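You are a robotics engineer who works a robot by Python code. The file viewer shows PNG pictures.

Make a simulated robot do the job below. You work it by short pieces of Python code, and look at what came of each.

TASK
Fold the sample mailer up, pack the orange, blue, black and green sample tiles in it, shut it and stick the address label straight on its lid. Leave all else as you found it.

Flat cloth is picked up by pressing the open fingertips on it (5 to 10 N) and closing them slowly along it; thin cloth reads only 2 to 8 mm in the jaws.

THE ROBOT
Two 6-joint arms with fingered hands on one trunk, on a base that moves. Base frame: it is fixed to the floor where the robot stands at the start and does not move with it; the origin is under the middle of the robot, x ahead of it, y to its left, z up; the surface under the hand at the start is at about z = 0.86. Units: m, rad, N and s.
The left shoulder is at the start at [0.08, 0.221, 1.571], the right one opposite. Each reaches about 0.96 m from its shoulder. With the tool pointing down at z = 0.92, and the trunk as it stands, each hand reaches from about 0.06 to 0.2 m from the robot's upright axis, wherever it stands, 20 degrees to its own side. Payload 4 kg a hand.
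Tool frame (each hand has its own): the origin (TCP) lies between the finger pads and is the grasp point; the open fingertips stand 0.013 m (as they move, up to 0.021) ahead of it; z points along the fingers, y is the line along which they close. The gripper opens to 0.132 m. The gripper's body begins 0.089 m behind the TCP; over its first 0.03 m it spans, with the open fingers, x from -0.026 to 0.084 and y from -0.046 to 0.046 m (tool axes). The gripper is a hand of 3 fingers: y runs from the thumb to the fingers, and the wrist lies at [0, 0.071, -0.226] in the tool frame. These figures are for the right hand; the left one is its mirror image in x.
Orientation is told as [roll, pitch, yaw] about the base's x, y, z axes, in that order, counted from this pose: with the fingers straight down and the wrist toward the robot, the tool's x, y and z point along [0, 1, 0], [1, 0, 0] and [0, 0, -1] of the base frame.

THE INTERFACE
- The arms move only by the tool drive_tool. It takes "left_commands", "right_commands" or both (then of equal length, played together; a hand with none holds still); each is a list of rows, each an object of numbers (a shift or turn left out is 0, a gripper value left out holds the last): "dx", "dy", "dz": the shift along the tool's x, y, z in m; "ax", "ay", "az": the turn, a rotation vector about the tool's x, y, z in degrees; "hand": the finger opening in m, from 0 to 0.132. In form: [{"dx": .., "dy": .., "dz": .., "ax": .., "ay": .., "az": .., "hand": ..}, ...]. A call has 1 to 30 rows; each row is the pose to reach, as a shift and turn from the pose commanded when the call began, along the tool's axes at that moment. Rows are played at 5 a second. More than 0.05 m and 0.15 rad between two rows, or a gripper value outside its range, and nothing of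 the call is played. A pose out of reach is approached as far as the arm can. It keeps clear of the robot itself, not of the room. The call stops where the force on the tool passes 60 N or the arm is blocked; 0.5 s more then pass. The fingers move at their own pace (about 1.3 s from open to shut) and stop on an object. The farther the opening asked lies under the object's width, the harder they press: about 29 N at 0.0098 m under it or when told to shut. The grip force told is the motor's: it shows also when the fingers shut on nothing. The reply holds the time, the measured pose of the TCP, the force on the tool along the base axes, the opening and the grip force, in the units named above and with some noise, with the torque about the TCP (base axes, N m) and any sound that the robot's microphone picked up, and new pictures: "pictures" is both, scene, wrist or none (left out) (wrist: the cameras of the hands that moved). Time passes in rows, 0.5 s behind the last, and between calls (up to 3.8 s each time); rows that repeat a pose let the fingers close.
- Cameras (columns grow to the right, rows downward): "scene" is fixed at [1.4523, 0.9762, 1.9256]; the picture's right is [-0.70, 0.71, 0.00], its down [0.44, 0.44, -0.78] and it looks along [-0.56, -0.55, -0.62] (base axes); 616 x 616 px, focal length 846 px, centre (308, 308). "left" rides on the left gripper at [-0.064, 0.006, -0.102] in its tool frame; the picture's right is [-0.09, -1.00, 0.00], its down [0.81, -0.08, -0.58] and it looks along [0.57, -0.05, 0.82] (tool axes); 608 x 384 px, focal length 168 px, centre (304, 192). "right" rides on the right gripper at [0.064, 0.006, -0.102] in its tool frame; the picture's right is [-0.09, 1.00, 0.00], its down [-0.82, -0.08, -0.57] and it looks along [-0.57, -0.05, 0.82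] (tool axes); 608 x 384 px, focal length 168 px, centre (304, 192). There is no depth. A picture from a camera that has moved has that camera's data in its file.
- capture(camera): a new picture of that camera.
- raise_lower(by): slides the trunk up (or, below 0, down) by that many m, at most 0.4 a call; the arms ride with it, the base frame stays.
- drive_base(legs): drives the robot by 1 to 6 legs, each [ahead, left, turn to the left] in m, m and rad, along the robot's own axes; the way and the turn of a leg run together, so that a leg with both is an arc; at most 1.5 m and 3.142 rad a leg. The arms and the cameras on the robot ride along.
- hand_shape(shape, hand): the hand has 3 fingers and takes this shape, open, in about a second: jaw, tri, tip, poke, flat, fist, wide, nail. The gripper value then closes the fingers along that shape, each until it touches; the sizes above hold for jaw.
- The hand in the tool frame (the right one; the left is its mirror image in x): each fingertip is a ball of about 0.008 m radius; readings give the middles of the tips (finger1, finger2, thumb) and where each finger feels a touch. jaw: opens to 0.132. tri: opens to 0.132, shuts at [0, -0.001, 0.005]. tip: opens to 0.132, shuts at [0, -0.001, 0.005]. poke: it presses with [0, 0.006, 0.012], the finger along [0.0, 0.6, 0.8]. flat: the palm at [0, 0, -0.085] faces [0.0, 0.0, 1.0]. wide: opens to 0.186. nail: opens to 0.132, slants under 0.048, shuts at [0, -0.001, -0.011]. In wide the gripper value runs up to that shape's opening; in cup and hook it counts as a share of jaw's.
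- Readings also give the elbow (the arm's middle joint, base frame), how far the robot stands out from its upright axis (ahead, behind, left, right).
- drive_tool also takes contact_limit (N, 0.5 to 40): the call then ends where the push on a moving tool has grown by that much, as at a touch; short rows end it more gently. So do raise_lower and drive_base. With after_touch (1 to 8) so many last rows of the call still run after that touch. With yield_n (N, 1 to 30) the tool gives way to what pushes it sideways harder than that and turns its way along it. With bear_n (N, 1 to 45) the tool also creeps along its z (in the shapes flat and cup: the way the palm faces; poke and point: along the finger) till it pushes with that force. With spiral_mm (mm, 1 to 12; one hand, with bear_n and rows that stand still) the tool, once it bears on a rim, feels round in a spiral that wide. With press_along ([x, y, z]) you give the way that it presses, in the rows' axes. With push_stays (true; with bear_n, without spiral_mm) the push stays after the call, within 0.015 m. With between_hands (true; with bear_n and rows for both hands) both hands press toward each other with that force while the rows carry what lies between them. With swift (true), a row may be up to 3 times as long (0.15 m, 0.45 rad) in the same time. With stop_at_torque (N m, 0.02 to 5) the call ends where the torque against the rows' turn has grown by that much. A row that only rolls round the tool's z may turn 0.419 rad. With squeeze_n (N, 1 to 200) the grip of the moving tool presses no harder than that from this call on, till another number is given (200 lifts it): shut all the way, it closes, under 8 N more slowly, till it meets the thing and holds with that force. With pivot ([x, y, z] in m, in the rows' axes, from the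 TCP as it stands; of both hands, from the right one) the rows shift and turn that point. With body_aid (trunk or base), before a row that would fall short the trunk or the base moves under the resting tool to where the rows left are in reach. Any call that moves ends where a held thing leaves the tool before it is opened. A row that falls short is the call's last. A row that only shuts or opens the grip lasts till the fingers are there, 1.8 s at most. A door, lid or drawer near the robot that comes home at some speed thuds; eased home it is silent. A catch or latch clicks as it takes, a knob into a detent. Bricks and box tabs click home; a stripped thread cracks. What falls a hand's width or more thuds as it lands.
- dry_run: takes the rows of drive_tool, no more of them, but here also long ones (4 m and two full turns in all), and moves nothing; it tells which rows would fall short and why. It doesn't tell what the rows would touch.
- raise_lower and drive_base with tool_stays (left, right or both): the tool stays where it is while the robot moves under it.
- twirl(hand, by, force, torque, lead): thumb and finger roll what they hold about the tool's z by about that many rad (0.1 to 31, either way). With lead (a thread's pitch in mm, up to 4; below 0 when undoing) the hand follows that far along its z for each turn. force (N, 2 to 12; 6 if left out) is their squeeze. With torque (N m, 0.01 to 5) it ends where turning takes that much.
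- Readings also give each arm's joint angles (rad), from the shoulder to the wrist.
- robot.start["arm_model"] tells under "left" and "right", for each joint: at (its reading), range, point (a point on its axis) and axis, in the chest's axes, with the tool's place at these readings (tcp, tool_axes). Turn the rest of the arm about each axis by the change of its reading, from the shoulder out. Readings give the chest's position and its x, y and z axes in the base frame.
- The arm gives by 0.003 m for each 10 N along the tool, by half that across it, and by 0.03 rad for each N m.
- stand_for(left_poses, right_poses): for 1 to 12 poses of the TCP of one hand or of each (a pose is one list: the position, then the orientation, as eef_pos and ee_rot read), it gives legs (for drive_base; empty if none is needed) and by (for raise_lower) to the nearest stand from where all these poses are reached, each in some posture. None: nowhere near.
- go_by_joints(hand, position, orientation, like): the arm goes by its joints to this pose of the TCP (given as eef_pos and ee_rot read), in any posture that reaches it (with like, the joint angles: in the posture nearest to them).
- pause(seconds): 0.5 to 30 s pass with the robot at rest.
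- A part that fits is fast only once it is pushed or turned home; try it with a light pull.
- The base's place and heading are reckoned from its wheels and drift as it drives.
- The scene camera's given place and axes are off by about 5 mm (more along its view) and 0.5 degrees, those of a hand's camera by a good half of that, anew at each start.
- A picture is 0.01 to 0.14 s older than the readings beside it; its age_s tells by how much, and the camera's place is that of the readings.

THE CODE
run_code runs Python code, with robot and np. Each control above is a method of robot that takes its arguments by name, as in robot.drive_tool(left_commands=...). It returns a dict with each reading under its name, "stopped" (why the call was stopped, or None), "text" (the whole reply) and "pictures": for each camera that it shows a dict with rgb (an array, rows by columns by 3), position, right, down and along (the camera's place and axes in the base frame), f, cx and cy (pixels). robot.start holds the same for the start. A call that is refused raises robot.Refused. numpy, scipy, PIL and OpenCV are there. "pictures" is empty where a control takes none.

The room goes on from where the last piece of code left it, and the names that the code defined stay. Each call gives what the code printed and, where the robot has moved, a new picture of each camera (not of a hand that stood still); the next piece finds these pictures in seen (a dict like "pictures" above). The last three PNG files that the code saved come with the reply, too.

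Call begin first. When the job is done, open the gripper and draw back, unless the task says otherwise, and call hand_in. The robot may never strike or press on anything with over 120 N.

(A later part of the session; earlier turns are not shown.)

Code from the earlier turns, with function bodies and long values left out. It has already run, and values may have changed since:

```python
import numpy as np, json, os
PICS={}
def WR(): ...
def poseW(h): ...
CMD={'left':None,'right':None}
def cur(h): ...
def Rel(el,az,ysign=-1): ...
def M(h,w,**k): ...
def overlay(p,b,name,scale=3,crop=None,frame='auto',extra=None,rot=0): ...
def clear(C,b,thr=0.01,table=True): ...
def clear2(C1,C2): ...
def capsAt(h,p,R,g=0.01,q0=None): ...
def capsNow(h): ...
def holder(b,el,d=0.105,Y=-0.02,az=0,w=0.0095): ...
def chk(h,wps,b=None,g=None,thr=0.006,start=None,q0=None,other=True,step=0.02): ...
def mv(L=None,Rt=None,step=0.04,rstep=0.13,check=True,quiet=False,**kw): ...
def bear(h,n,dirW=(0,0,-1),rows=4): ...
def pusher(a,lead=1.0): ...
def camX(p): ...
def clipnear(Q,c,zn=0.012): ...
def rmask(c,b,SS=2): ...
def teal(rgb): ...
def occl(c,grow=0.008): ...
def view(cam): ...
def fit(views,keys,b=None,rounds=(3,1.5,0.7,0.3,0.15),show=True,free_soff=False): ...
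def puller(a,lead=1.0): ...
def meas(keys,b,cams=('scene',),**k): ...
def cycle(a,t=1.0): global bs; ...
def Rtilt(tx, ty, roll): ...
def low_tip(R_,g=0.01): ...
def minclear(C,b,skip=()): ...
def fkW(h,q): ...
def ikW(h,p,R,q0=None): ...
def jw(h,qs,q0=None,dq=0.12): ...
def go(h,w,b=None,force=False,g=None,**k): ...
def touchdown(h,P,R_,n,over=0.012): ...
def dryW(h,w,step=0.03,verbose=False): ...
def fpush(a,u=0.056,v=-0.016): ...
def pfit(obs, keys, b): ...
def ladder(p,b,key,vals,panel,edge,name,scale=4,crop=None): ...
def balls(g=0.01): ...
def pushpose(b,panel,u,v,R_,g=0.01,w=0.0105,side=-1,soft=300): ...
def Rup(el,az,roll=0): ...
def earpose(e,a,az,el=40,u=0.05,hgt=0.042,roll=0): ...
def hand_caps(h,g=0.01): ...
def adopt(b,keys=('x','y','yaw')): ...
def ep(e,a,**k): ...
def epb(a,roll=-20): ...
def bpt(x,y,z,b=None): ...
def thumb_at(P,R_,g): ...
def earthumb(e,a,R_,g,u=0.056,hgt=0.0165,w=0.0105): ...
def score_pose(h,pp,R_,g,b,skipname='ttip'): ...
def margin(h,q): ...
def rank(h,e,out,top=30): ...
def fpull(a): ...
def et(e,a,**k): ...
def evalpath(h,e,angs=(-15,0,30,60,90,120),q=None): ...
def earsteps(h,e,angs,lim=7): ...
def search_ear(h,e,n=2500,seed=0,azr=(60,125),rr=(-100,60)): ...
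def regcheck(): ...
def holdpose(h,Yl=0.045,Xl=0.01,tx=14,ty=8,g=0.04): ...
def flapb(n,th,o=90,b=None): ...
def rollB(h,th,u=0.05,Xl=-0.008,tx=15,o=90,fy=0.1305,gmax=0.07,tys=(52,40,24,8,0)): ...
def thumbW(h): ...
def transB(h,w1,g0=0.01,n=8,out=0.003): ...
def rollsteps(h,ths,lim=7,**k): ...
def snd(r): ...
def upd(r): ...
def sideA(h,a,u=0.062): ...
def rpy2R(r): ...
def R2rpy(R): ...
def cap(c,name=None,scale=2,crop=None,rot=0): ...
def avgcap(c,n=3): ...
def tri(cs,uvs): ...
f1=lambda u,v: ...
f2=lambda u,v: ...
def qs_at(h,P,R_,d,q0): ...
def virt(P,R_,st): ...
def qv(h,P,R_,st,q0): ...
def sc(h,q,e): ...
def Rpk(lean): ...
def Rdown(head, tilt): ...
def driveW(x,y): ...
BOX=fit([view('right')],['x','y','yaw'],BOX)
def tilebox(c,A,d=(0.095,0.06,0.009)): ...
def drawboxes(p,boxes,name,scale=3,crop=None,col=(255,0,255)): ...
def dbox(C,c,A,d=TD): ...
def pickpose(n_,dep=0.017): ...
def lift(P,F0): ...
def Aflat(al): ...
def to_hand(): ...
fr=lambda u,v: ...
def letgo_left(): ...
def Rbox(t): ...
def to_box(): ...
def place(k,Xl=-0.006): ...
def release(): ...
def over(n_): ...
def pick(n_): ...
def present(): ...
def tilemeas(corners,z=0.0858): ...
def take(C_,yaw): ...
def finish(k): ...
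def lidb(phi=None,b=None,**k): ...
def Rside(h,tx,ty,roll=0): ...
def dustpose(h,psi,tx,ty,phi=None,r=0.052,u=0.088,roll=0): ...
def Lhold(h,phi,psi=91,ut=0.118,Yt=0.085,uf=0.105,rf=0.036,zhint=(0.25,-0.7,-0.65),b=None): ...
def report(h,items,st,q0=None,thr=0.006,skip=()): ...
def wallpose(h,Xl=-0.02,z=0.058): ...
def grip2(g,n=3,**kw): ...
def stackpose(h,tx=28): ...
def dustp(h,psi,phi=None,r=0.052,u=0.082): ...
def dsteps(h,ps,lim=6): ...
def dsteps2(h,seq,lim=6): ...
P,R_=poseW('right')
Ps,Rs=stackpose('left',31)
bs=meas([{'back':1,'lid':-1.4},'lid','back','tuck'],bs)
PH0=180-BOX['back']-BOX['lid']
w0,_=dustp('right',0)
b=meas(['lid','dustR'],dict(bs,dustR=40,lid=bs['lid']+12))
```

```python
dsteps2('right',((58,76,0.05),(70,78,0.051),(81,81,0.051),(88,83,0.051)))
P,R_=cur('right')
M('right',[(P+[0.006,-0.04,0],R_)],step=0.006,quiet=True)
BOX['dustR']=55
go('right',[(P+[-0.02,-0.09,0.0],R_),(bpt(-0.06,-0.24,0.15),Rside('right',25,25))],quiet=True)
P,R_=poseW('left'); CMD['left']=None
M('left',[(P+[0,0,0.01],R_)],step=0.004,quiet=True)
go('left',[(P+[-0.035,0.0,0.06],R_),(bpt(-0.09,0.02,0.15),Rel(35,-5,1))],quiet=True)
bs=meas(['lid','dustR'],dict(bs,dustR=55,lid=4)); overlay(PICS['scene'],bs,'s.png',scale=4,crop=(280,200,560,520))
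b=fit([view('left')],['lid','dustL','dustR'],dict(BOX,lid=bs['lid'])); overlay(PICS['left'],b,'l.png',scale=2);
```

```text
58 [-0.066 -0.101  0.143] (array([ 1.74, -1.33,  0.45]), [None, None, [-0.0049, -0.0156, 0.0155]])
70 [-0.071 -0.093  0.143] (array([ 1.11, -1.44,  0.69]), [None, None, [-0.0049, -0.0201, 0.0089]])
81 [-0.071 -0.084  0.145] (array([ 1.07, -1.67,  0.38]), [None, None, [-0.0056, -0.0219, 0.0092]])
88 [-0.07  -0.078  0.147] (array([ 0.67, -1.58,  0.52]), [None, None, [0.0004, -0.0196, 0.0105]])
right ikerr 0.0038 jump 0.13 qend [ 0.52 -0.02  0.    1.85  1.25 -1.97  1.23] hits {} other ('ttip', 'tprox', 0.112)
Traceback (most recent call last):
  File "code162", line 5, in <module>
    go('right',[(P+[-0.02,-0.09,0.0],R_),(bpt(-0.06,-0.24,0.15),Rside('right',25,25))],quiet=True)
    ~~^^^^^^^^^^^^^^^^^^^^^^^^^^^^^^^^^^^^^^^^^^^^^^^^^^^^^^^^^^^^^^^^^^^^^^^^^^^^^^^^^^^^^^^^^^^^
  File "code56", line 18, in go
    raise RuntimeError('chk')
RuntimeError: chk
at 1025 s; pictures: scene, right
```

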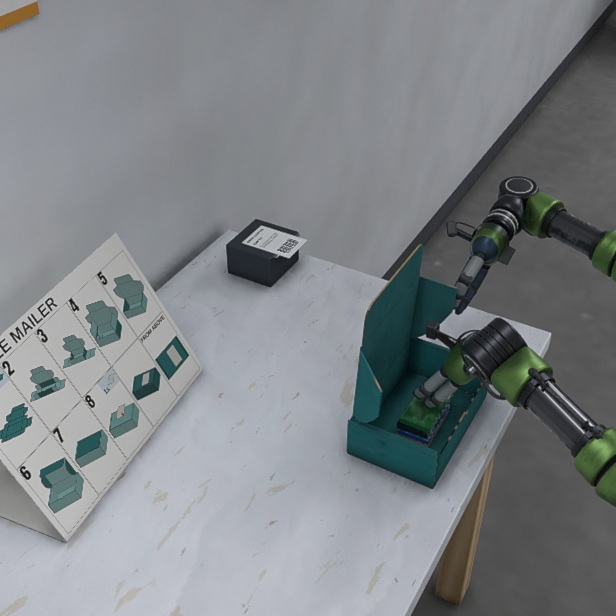

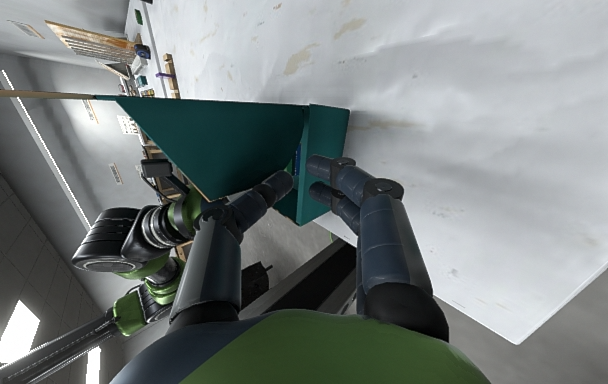

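```python
P,R_=cur('right')
go('right',[(P+[0.0,-0.05,0.02],Rside('right',22,35))],quiet=True)
P,R_=poseW('left'); CMD['left']=None
M('left',[(P+[0,0,0.01],R_)],step=0.004,quiet=True)
go('left',[(P+[-0.035,0.0,0.06],R_),(bpt(-0.06,0.0,0.165),Rel(30,-12,1))],quiet=True)
bs=meas(['lid','dustR'],dict(bs,dustR=55,lid=3)); overlay(PICS['scene'],bs,'s.png',scale=4,crop=(280,200,560,520))
BOX.update(lid=bs['lid'],dustR=55)
b=fit([view('left')],['dustL','dustR'],BOX); overlay(PICS['left'],b,'l.png',scale=2)
def tuckA(th,phi=80,el=0,az=-12):
    b=lidb(phi,tuck=th); u=np.interp(th,[0,55,80,100],[0.137,0.135,0.122,0.104])
    return (*pushpose(b,'lid',u,0.0,Rel(el,az+BOX['yaw'],1),side=1,soft=600),0.01),b
def tuckB(th,phi=80,t=0.058):
    b=lidb(phi,tuck=th); R_=Rside('right',np.interp(th,[0,40,90],[-5,5,10]),38)
    return (*pushpose(b,'tuck',t,0.0,R_,soft=500),0.01),b
qa=qb=None
for th in (0,20,40,60,80,100):
    (wa,b),(wb,_)=tuckA(th),tuckB(th); Ca,qa,ea=capsAt('left',*wa,qa); Cb,qb,eb=capsAt('right',*wb,qb)
    print(th,'A',wa[0].round(3),round(ea,3),qa.round(2),clear(Ca,b,0.012)); print('    B',wb[0].round(3),round(eb,3),qb.round(2),clear(Cb,b,0.006),clear2(Ca,Cb))
```

```text
right ikerr 0.0 jump 0.08 qend [ 0.43  0.23  0.    1.52  1.38 -1.94  1.28] hits {} other ('ttip', 'tprox', 0.116)
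left ikerr 0.0 jump 0.17 qend [-0.48 -0.36  0.    2.07  0.75 -0.73  1.11] hits {} other ('tprox', 'ttip', 0.145)
cost 1670 -> 1467 {'lid': 2.2, 'dustR': 56.6}
cost 2151 -> 2119 {'dustL': 55.6, 'dustR': 53.1}
0 A [-0.056  0.044  0.201] 0.0 [-0.41 -0.19  0.    1.71  1.66 -0.5  -0.1 ] {'lid': ('ftip', 0.001), 'tuck': ('ftip', 0.004)}
    B [-0.026  0.063  0.294] 0.0 [-0.05  0.47  0.    1.54  1.37 -1.63  2.1 ] {'tuck': ('ftip', 0.001)} ('ftip', 'ftip', 0.053)
20 A [-0.056  0.044  0.201] 0.0 [-0.41 -0.18  0.    1.7   1.67 -0.5  -0.11] {'lid': ('ftip', 0.001), 'tuck': ('ftip', 0.005)}
    B [-0.048  0.063  0.292] 0.0 [-0.05  0.39  0.    1.67  1.36 -1.62  2.06] {'tuck': ('ftip', 0.001)} ('ftip', 'ftip', 0.05)
40 A [-0.055  0.044  0.2  ] 0.0 [-0.41 -0.18  0.    1.7   1.67 -0.5  -0.11] {'lid': ('ftip', 0.001), 'tuck': ('ftip', 0.005)}
    B [-0.066  0.063  0.283] 0.0 [-0.06  0.31  0.    1.77  1.35 -1.61  1.99] {'tuck': ('ftip', 0.001)} ('fmid', 'ftip', 0.042)
60 A [-0.055  0.044  0.197] 0.0 [-0.41 -0.18  0.    1.69  1.69 -0.5  -0.13] {'lid': ('ftip', 0.001), 'tuck': ('ftip', 0.008)}
    B [-0.08   0.062  0.267] 0.0 [-0.06  0.24  0.    1.8   1.34 -1.59  1.93] {'tuck': ('ftip', 0.001)} ('fmid', 'ftip', 0.032)
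80 A [-0.053  0.044  0.187] 0.0 [-0.41 -0.17  0.    1.65  1.74 -0.51 -0.19] {'lid': ('ftip', 0.001)}
    B [-0.091  0.062  0.248] 0.0 [-0.06  0.19  0.    1.82  1.34 -1.57  1.86] {'tuck': ('ftip', 0.001)} ('fmid', 'ftip', 0.027)
100 A [-0.05   0.044  0.169] 0.0 [-0.4  -0.15  0.    1.58  1.83 -0.52 -0.29] {'lid': ('ftip', 0.001), 'tuck': ('fprox', 0.006)}
    B [-0.109  0.062  0.225] 0.0 [-0.07  0.12  0.    1.84  1.34 -1.56  1.79] {'tuck': ('ftip', 0.001)} ('cam', 'tmid', 0.013)
at 1029 s; pictures: scene, right, left, s.png, l.png
```

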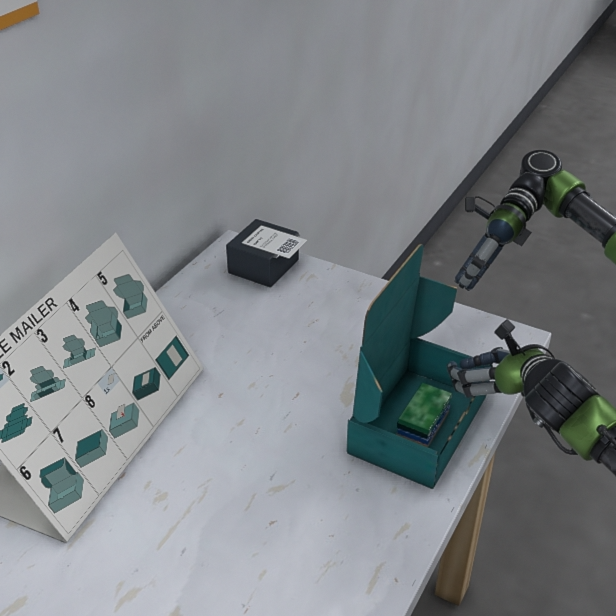

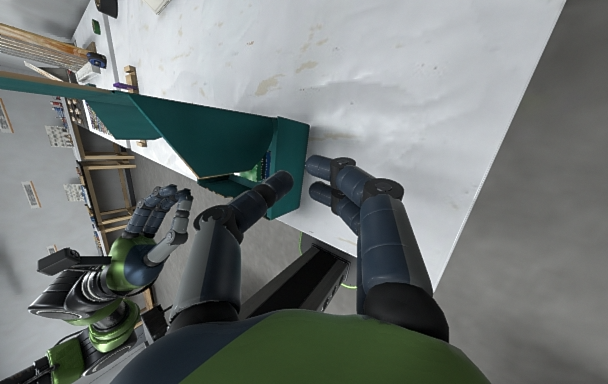

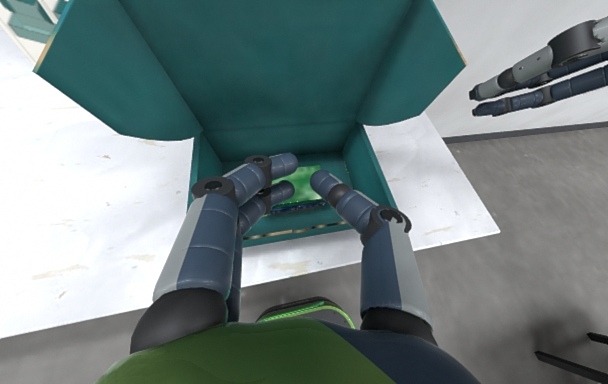

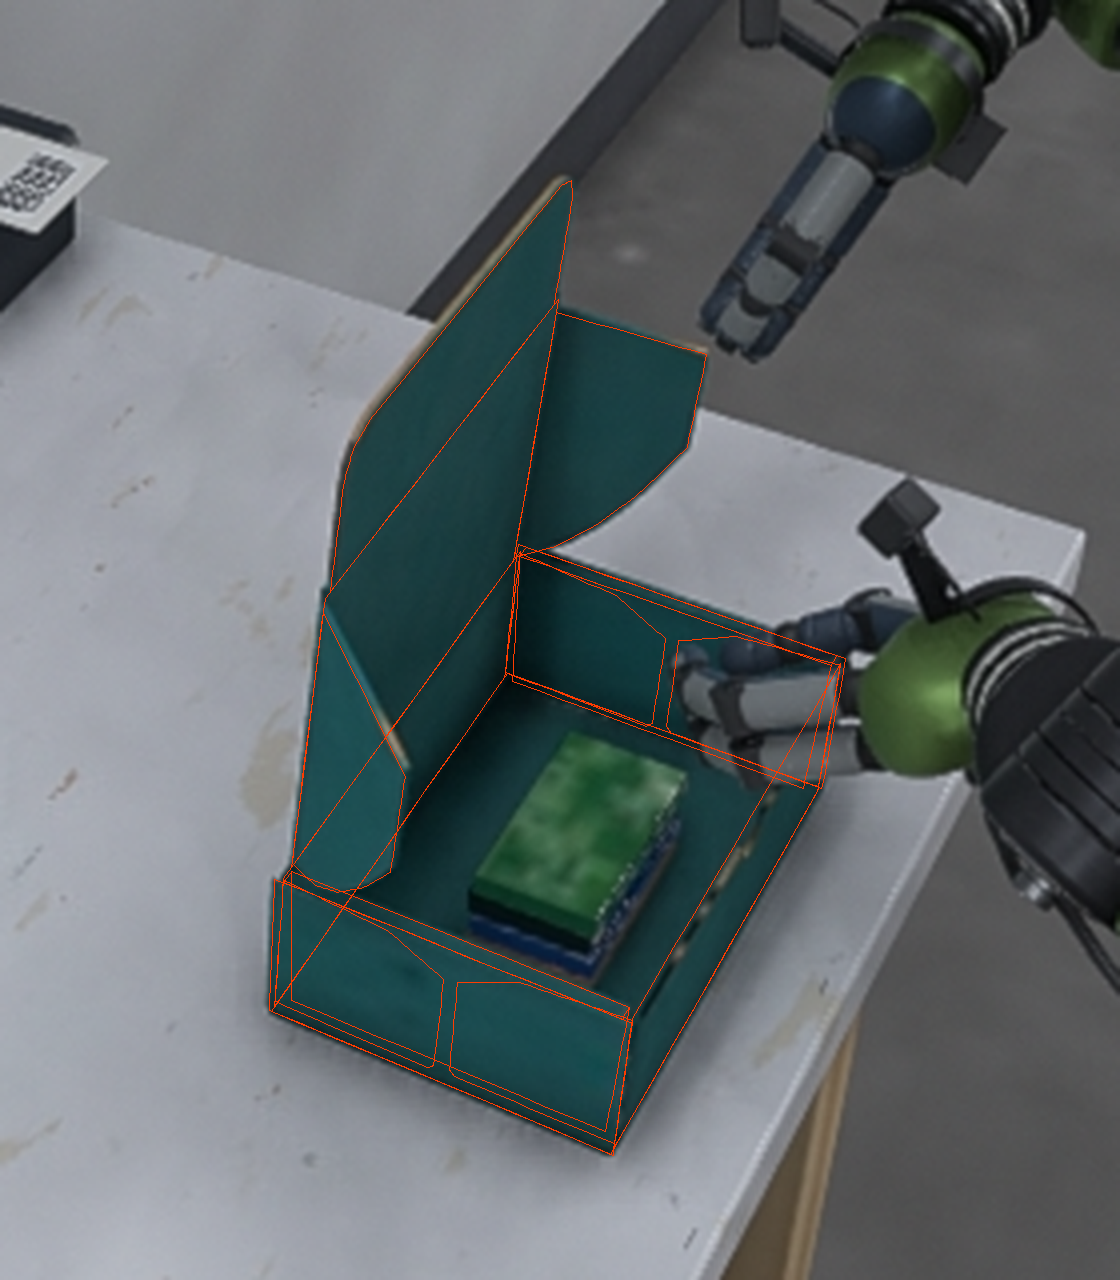

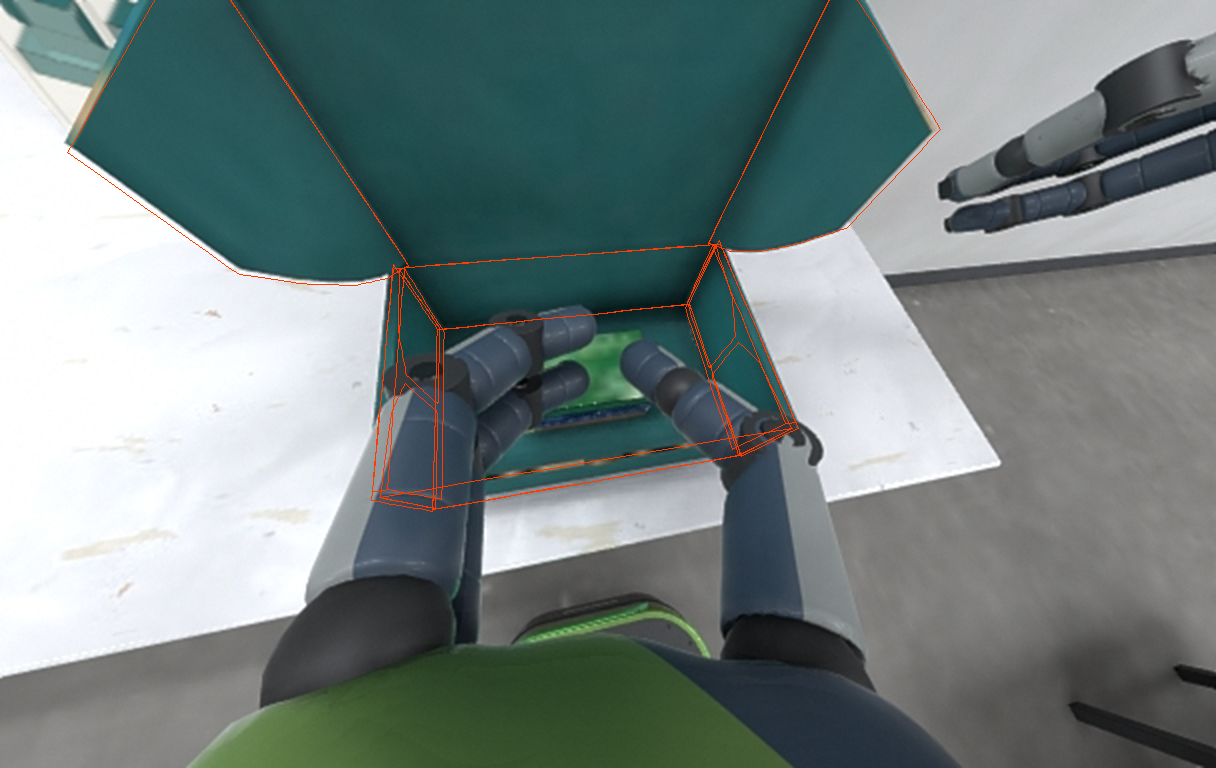

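```python
BOX.update(dustL=55.5,dustR=55)
wa,_=tuckA(0); wb,_=tuckB(0,phi=86.7)
go('left',[(wa[0]+[-0.04,0.005,-0.005],wa[1],0.01),wa],step=0.02,quiet=True)
go('right',[(np.array([-0.03,-0.18,0.25]),Rside('right',15,40),0.01),(np.array([0.02,-0.12,0.32]),Rside('right',5,40),0.01),(wb[0]+[0.02,0,0.02],wb[1],0.01),(wb[0]+[0.012,0,0],wb[1],0.01)],step=0.03,quiet=True)
overlay(cap('scene'),bs,'s.png',scale=4,crop=(280,130,560,520)); overlay(cap('right'),BOX,'r.png',scale=2);
```

```text
left ikerr 0.0 jump 0.27 qend [-0.41 -0.19  0.    1.71  1.66 -0.5  -0.1 ] hits {} other ('tprox', 'tprox', 0.143)
right ikerr 0.0 jump 0.08 qend [-0.05  0.57  0.    1.38  1.36 -1.62  2.04] hits {} other ('ftip', 'ftip', 0.072)
at 1035 s; pictures: scene, right, left, s.png, r.png
```

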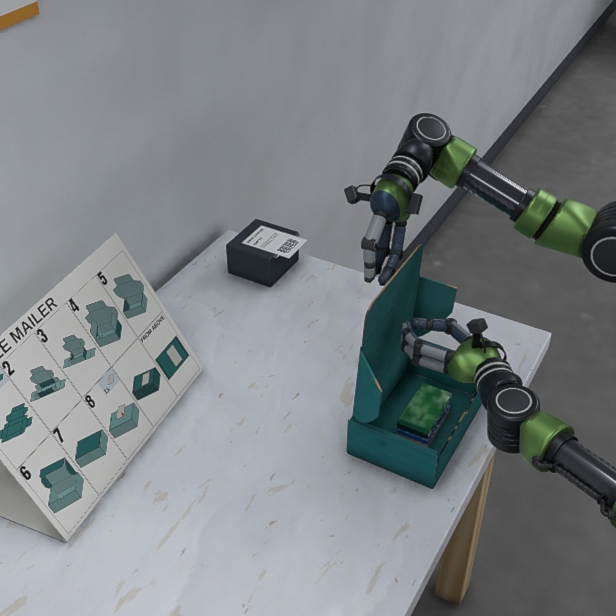

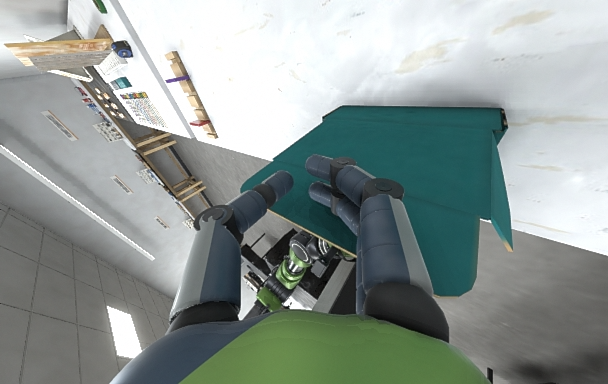

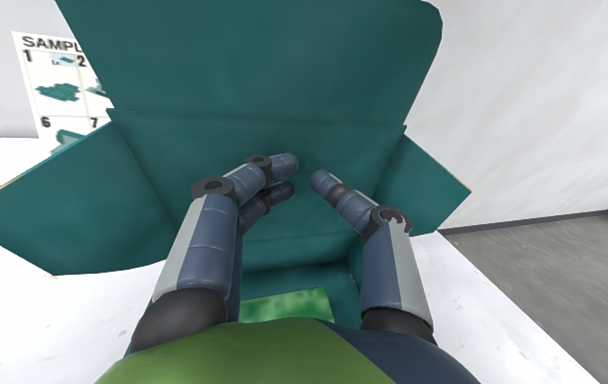

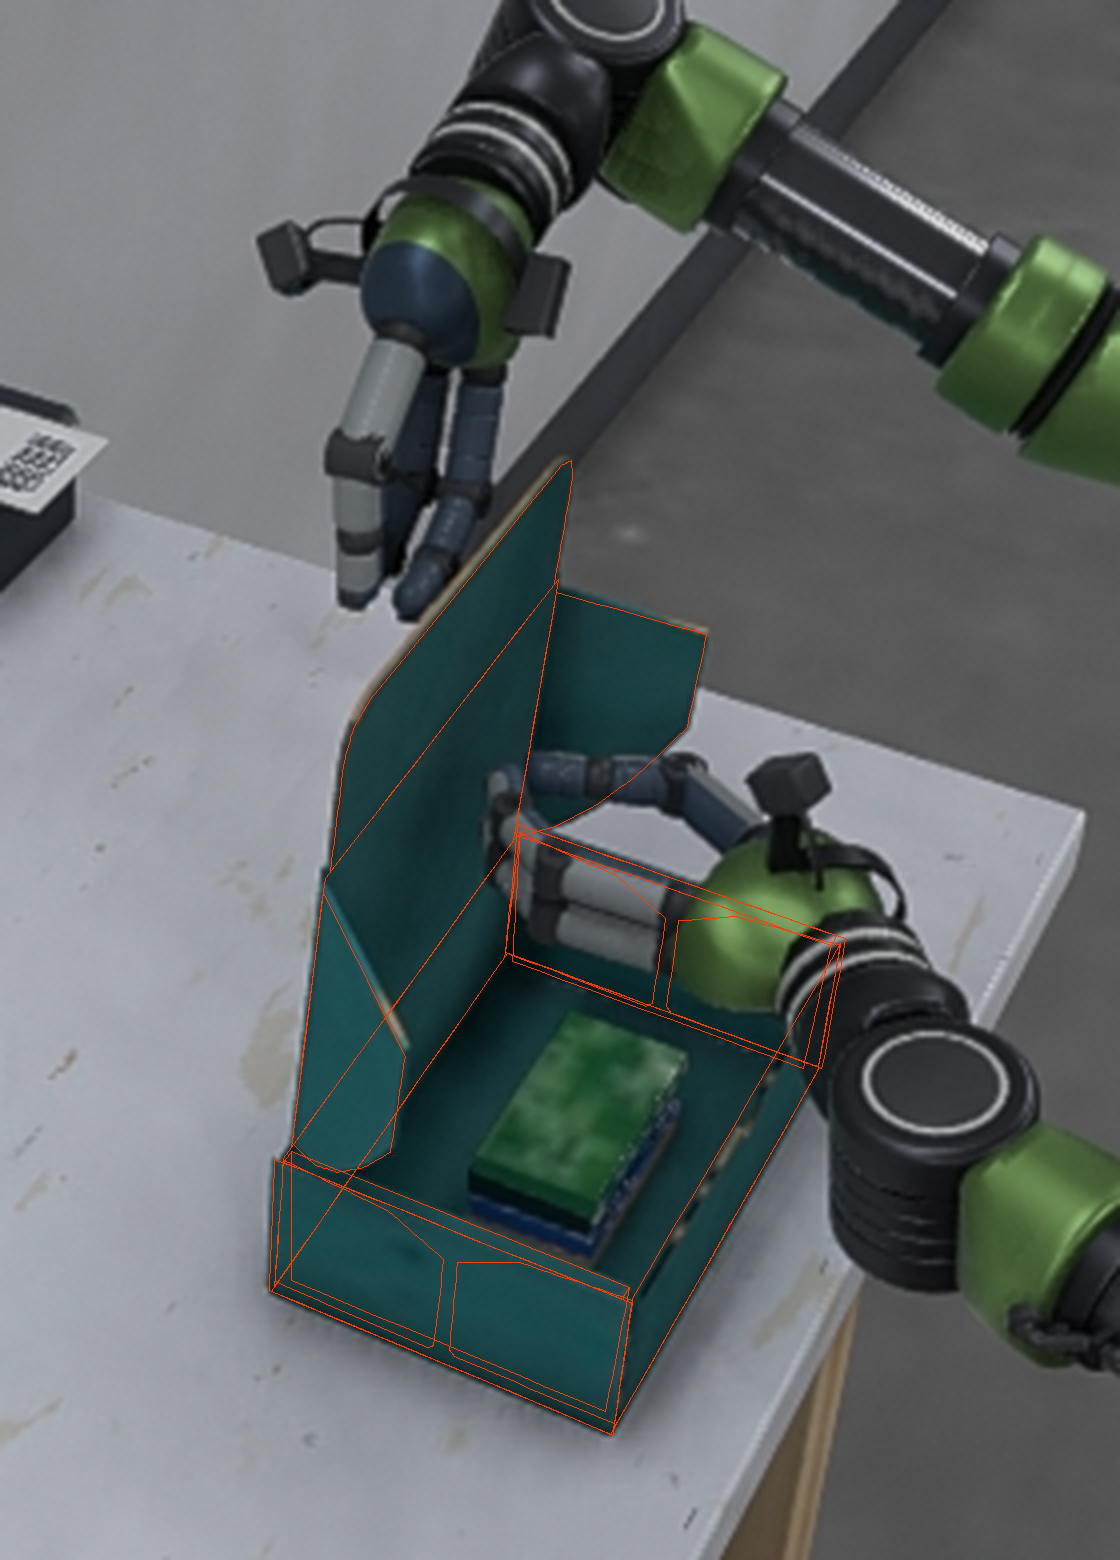

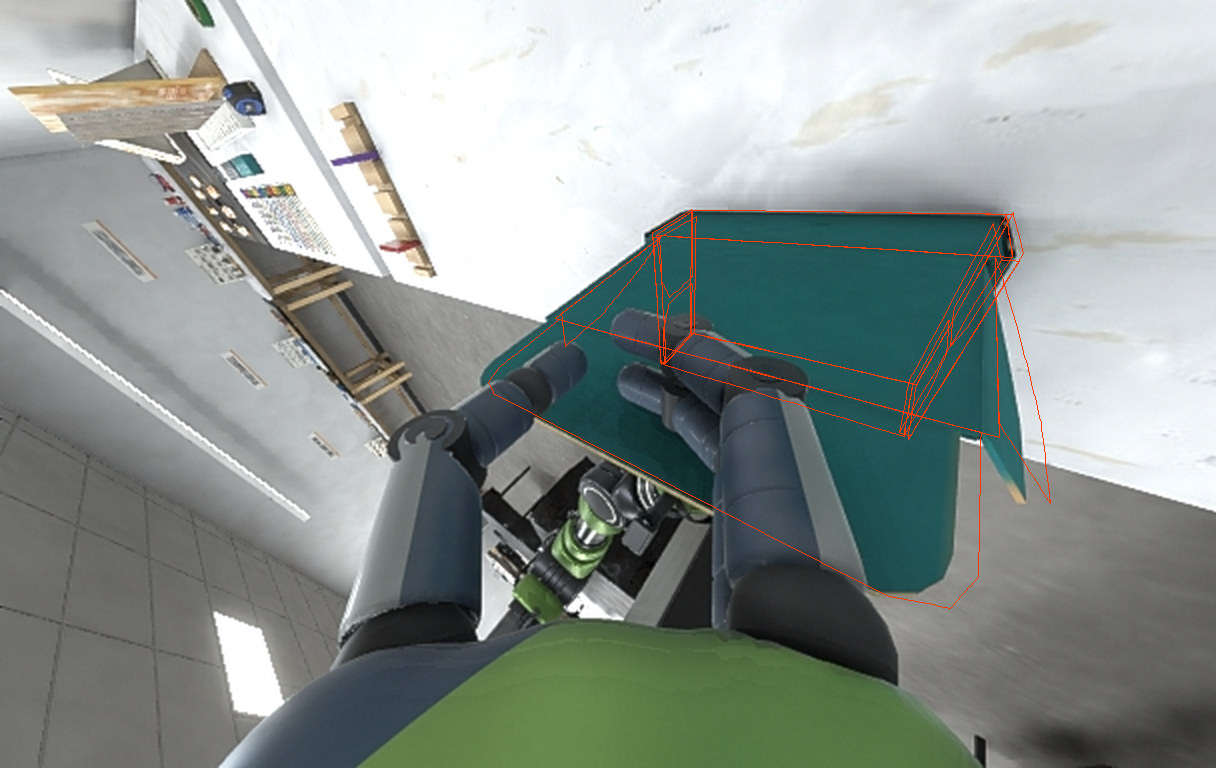

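```python
def mF2(t=0.5):
    r=upd(robot.pause(seconds=t)); return [(np.array(r[h+'_mean force'])@WR()).round(2) for h in ('left','right')],r.get('left_touch'),r.get('right_touch')
def tsteps(ths,lim=9):
    for th in ths:
        r=mv(L=[tuckA(th)[0]],Rt=[tuckB(th)[0]],step=0.004,rstep=0.05,quiet=True); F=mF2(); print(th,F)
        if max(np.linalg.norm(F[0][0]),np.linalg.norm(F[0][1]))>lim or r['stopped']: print('halt'); break
    return th
th=tsteps((0,12,24,36,50))
b=meas(['x','y','yaw','lid','tuck'],dict(bs,lid=9,tuck=th)); overlay(PICS['scene'],b,'s.png',scale=4,crop=(280,170,560,520));
```

```text
0 ([array([-0.22,  0.18,  0.04]), array([ 0.75, -0.02, -0.53])], None, [None, [-0.0194, 0.0308, -0.0075], None])
12 ([array([-2.58,  0.73, -0.62]), array([ 3.13, -0.14, -0.5 ])], [[-0.0156, 0.0113, 0.0145], None, None], [None, [-0.0193, 0.0305, -0.0074], None])
24 ([array([-7.27,  0.33, -0.24]), array([ 5.44, -0.19,  1.22])], [[-0.0161, 0.0098, 0.0143], None, None], [None, [-0.0159, 0.018, 0.0104], None])
36 ([array([-6.69, -0.7 , -1.76]), array([ 6.41, -0.1 ,  2.57])], [[-0.0155, 0.012, 0.0143], None, None], [None, [-0.0165, 0.0188, 0.0098], None])
50 ([array([-5.  , -1.29, -2.33]), array([4.62, 0.13, 3.75])], [[-0.0166, 0.012, 0.0148], None, None], [None, [-0.0163, 0.0195, 0.0104], None])
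cost 1889 -> 1204 {'x': -0.0764, 'y': 0.0528, 'yaw': 0.8, 'lid': 12.9, 'tuck': 45.4}
at 1046 s; pictures: scene, right, s.png
```

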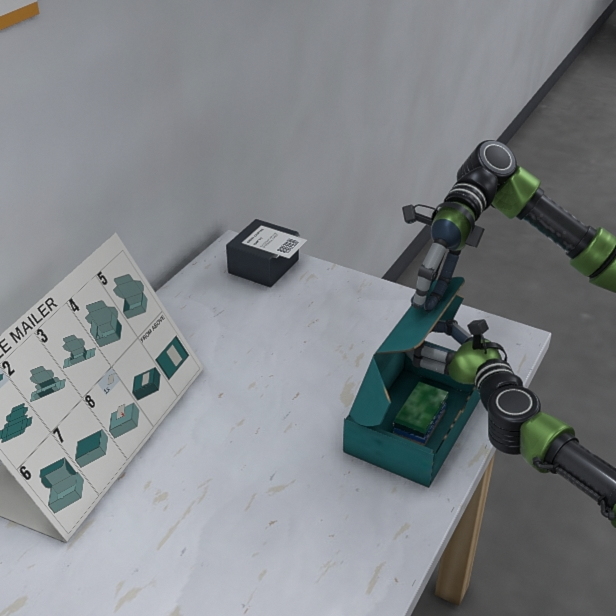

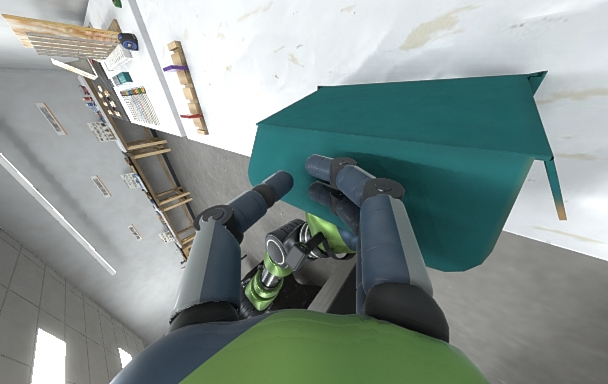

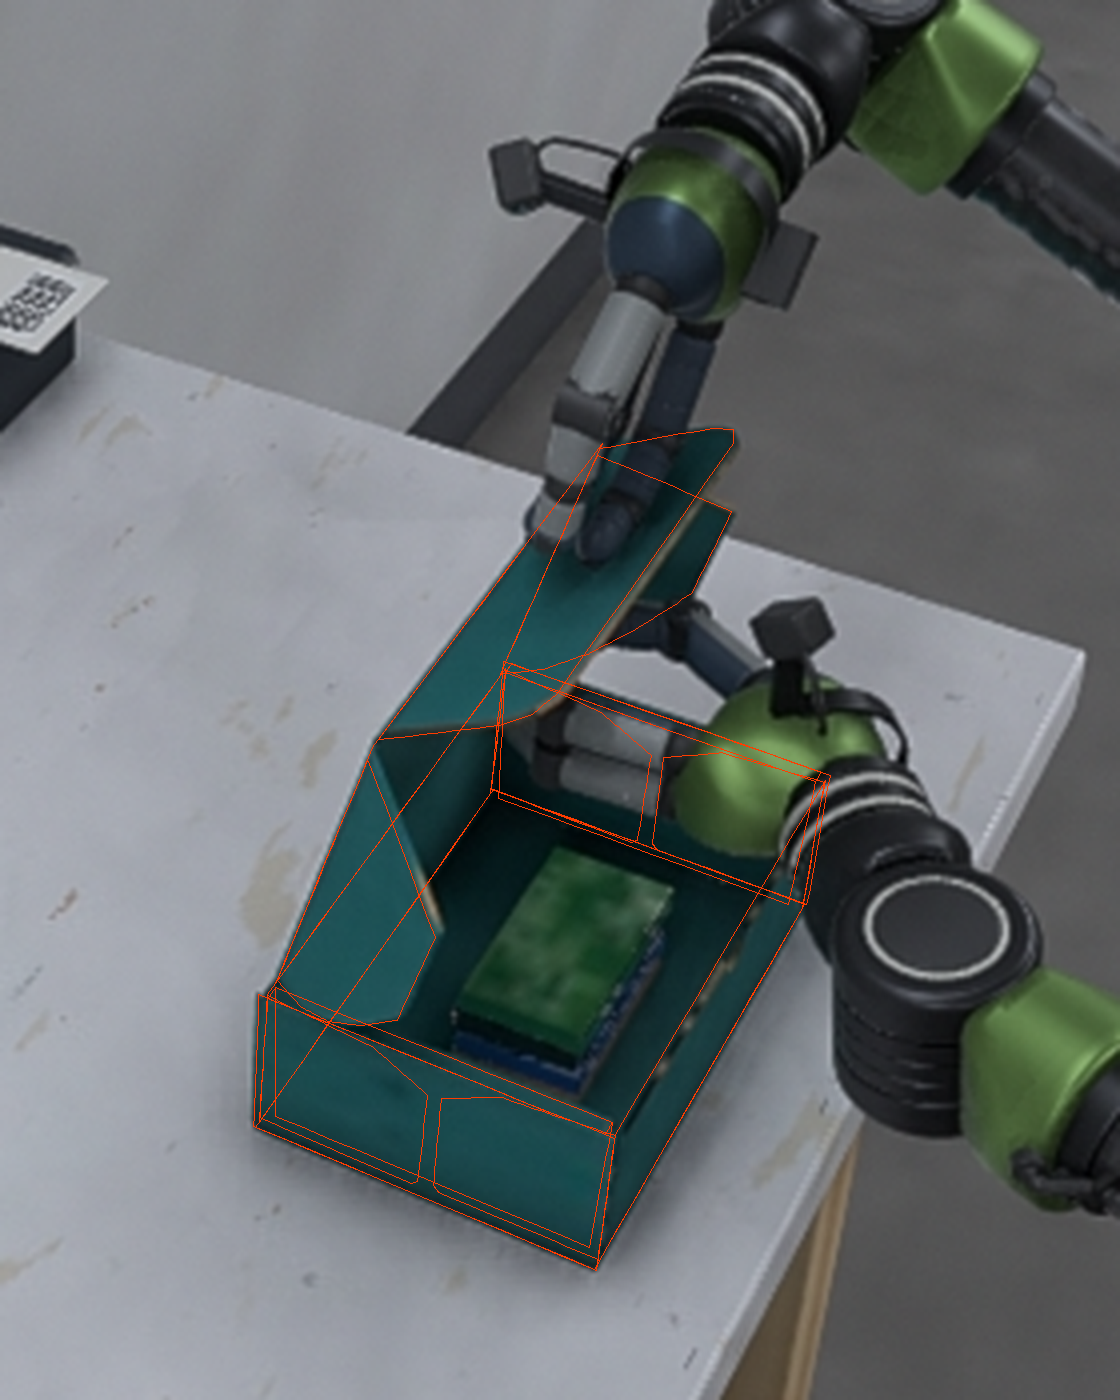

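```python
BOX['x']+=b['x']-bs['x']; BOX['y']+=b['y']-bs['y']; bs.update(x=b['x'],y=b['y'])
def tsteps(ths,phi,lim=10):
    for th in ths:
        r=mv(L=[tuckA(th,phi)[0]],Rt=[tuckB(th,phi)[0]],step=0.004,rstep=0.05,quiet=True); F=mF2(); print(th,F)
        if max(np.linalg.norm(F[0][0]),np.linalg.norm(F[0][1]))>lim or r['stopped']: print('halt'); break
    return th
th=tsteps((58,70,82,92),77)
b=meas(['x','y','yaw','lid','tuck'],dict(bs,lid=12,tuck=th)); overlay(PICS['scene'],b,'s.png',scale=4,crop=(280,170,560,520)); print(clear2(capsNow('left'),capsNow('right')))
```

```text
58 ([array([-4.45, -0.46,  0.69]), array([ 3.01, -0.57,  3.92])], [[-0.0162, 0.0139, 0.0143], None, None], [None, [-0.0156, 0.019, 0.0102], None])
70 ([array([-3.29, -0.11,  0.61]), array([1.47, 0.19, 3.78])], [[-0.0153, 0.0114, 0.0151], None, None], [None, [-0.0159, 0.019, 0.0099], None])
82 ([array([-1.84,  0.04,  0.17]), array([0.61, 0.12, 4.24])], [[-0.0156, 0.0106, 0.0137], None, None], [[0.014, 0.0173, 0.0107], [-0.0071, 0.0195, 0.0104], None])
92 ([array([-0.24, -0.27,  0.03]), array([0.06, 0.67, 4.14])], [[-0.0158, 0.0121, 0.0151], None, None], [[0.0154, 0.0184, 0.0105], None, None])
cost 1153 -> 1036 {'x': -0.0758, 'y': 0.0528, 'yaw': 1.0, 'lid': 13.1, 'tuck': 80.2}
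('cam', 'tmid', 0.016)
at 1053 s; pictures: scene, right, left, s.png
```

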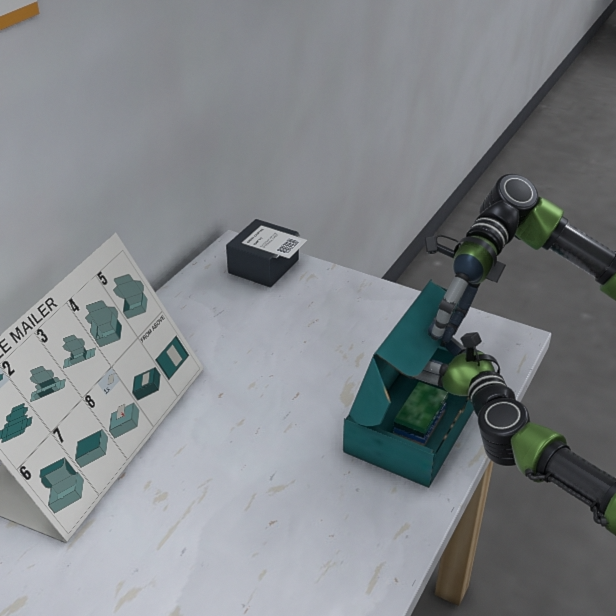

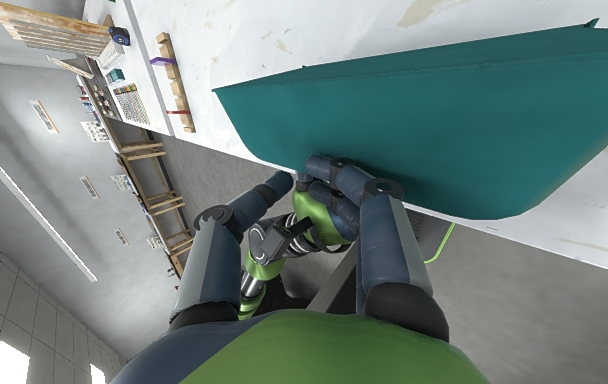

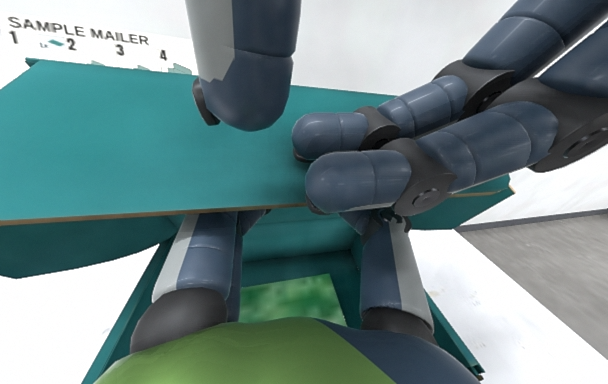

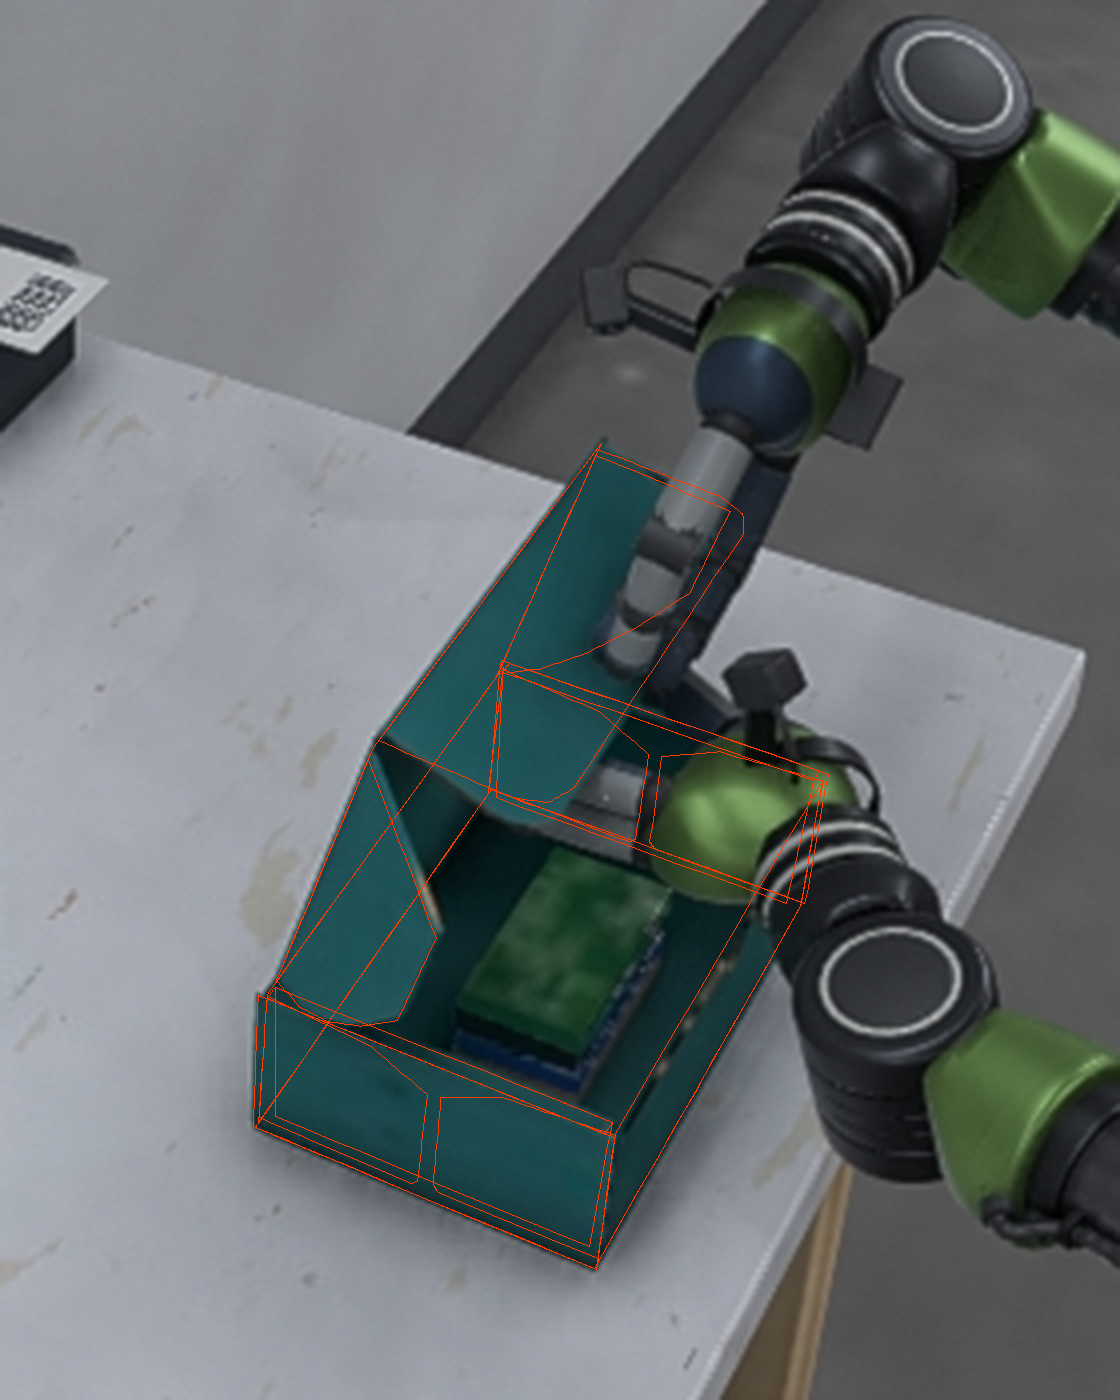

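```python
th=tsteps((99,),77)
P,R_=cur('right')
M('right',[tuckB(80,78)[0],tuckB(60,82)[0]],step=0.006,quiet=True)
P,R_=cur('right'); go('right',[(P+[0,-0.02,0.035],R_),(np.array([-0.08,-0.17,0.28]),Rside('right',15,40))],b=lidb(84,tuck=68),quiet=True)
P,R_=cur('left'); go('left',[(P+[-0.09,0.015,-0.01],Rel(10,-12,1)),(np.array([-0.17,0.26,0.17]),Rel(40,-10,1))],b=lidb(84,tuck=68),quiet=True)
bs=meas(['x','y','yaw','lid'],dict(bs,lid=4,tuck=68)); 
bs=meas(['tuck','lid'],bs)
overlay(PICS['scene'],bs,'s.png',scale=4,crop=(280,170,560,520))
b=fit([view('right')],['tuck','lid'],dict(BOX,lid=bs['lid'],tuck=68)); overlay(PICS['right'],b,'r.png',scale=2);
```

```text
99 ([array([ 0.15, -0.08,  0.13]), array([-0.6 , -0.2 ,  3.64])], None, [[0.0158, 0.021, 0.011], None, None])
right ikerr 0.0016 jump 0.04 qend [ 0.46  0.31  0.    1.72  1.59 -2.01  1.73] hits {} other ('ftip', 'cam', 0.061)
left ikerr 0.0 jump 0.13 qend [ 0.35 -0.39  0.    2.2   1.03 -1.53  0.8 ] hits {} other ('tprox', 'ttip', 0.184)
NOT MOVED: left hand would fall short: row 9 (row 9: the arm would meet the robot's body; short by 0.018 m and 0.052 rad; another posture of the arm reaches the last pose; with body_aid the robot looks for a place from which the rows are in reach)
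left fingertips at the last pose, as now bent (base frame): [[0.787, 0.525, 1.03], [0.786, 0.541, 1.011], [0.759, 0.532, 1.021]]
Traceback (most recent call last):
  File "code167", line 5, in <module>
    P,R_=cur('left'); go('left',[(P+[-0.09,0.015,-0.01],Rel(10,-12,1)),(np.array([-0.17,0.26,0.17]),Rel(40,-10,1))],b=lidb(84,tuck=68),quiet=True)
                      ~~^^^^^^^^^^^^^^^^^^^^^^^^^^^^^^^^^^^^^^^^^^^^^^^^^^^^^^^^^^^^^^^^^^^^^^^^^^^^^^^^^^^^^^^^^^^^^^^^^^^^^^^^^^^^^^^^^^^^^^^^^^
  File "code56", line 17, in go
    if ok or force: return M(h,w,**k)
                           ~^^^^^^^^^
  File "code34", line 6, in M
    def M(h,w,**k): return mv(**{'L' if h=='left' else 'Rt':w},**k)
                           ~~^^^^^^^^^^^^^^^^^^^^^^^^^^^^^^^^^^^^^^
  File "code43", line 16, in mv
    if 'fall short' in t: print('NOT MOVED:',t); raise RuntimeError('dry')
                                                 ^^^^^^^^^^^^^^^^^^^^^^^^^
RuntimeError: dry
at 1060 s; pictures: scene, right, left
```

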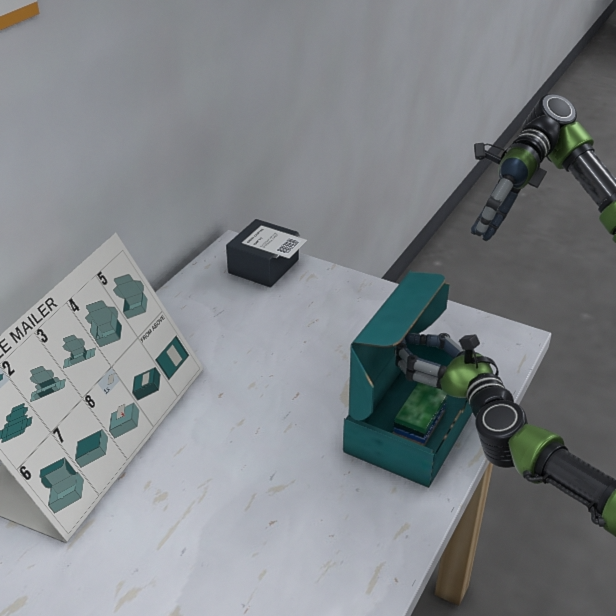

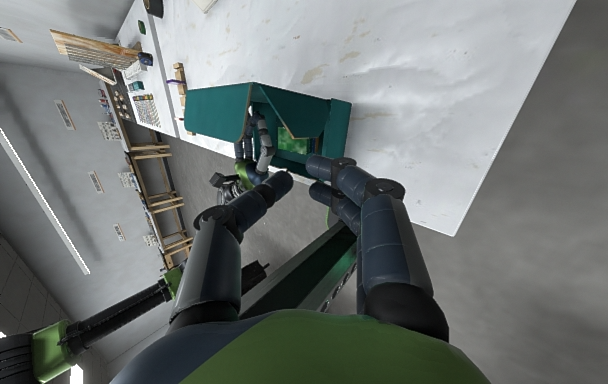

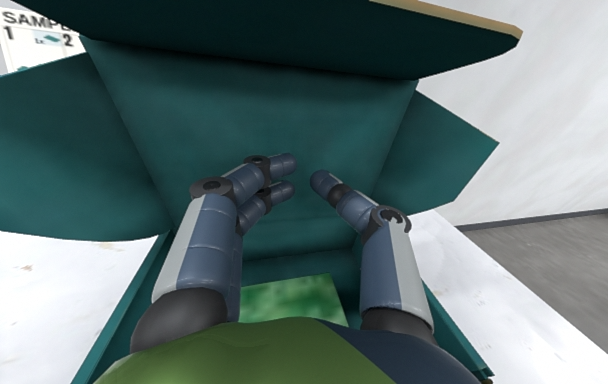

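```python
P,R_=cur('left'); go('left',[(P+[-0.075,0.01,-0.01],Rel(15,-15,1)),(np.array([-0.13,0.16,0.16]),Rel(40,-25,1)),(np.array([-0.12,0.27,0.17]),Rside('left',25,30))],b=lidb(84,tuck=68),quiet=True)
bs=meas(['x','y','yaw','lid'],dict(bs,lid=4,tuck=68)); 
bs=meas(['tuck','lid'],bs)
overlay(PICS['scene'],bs,'s.png',scale=4,crop=(280,170,560,520))
b=fit([view('right')],['tuck','lid'],dict(BOX,lid=bs['lid'],tuck=68)); overlay(PICS['right'],b,'r.png',scale=4,crop=(160,50,400,220));
```

```text
left ikerr 0.0 jump 0.22 qend [ 0.42  0.05  0.    1.8   1.33 -1.91  1.3 ] hits {} other ('tprox', 'ttip', 0.184)
cost 1997 -> 596 {'x': -0.076, 'y': 0.0514, 'yaw': 0.7, 'lid': -1.8}
cost 599 -> 568 {'tuck': 72.1, 'lid': -2.1}
cost 974 -> 718 {'tuck': 70.9, 'lid': -1.5}
at 1064 s; pictures: scene, left, s.png, r.png
```

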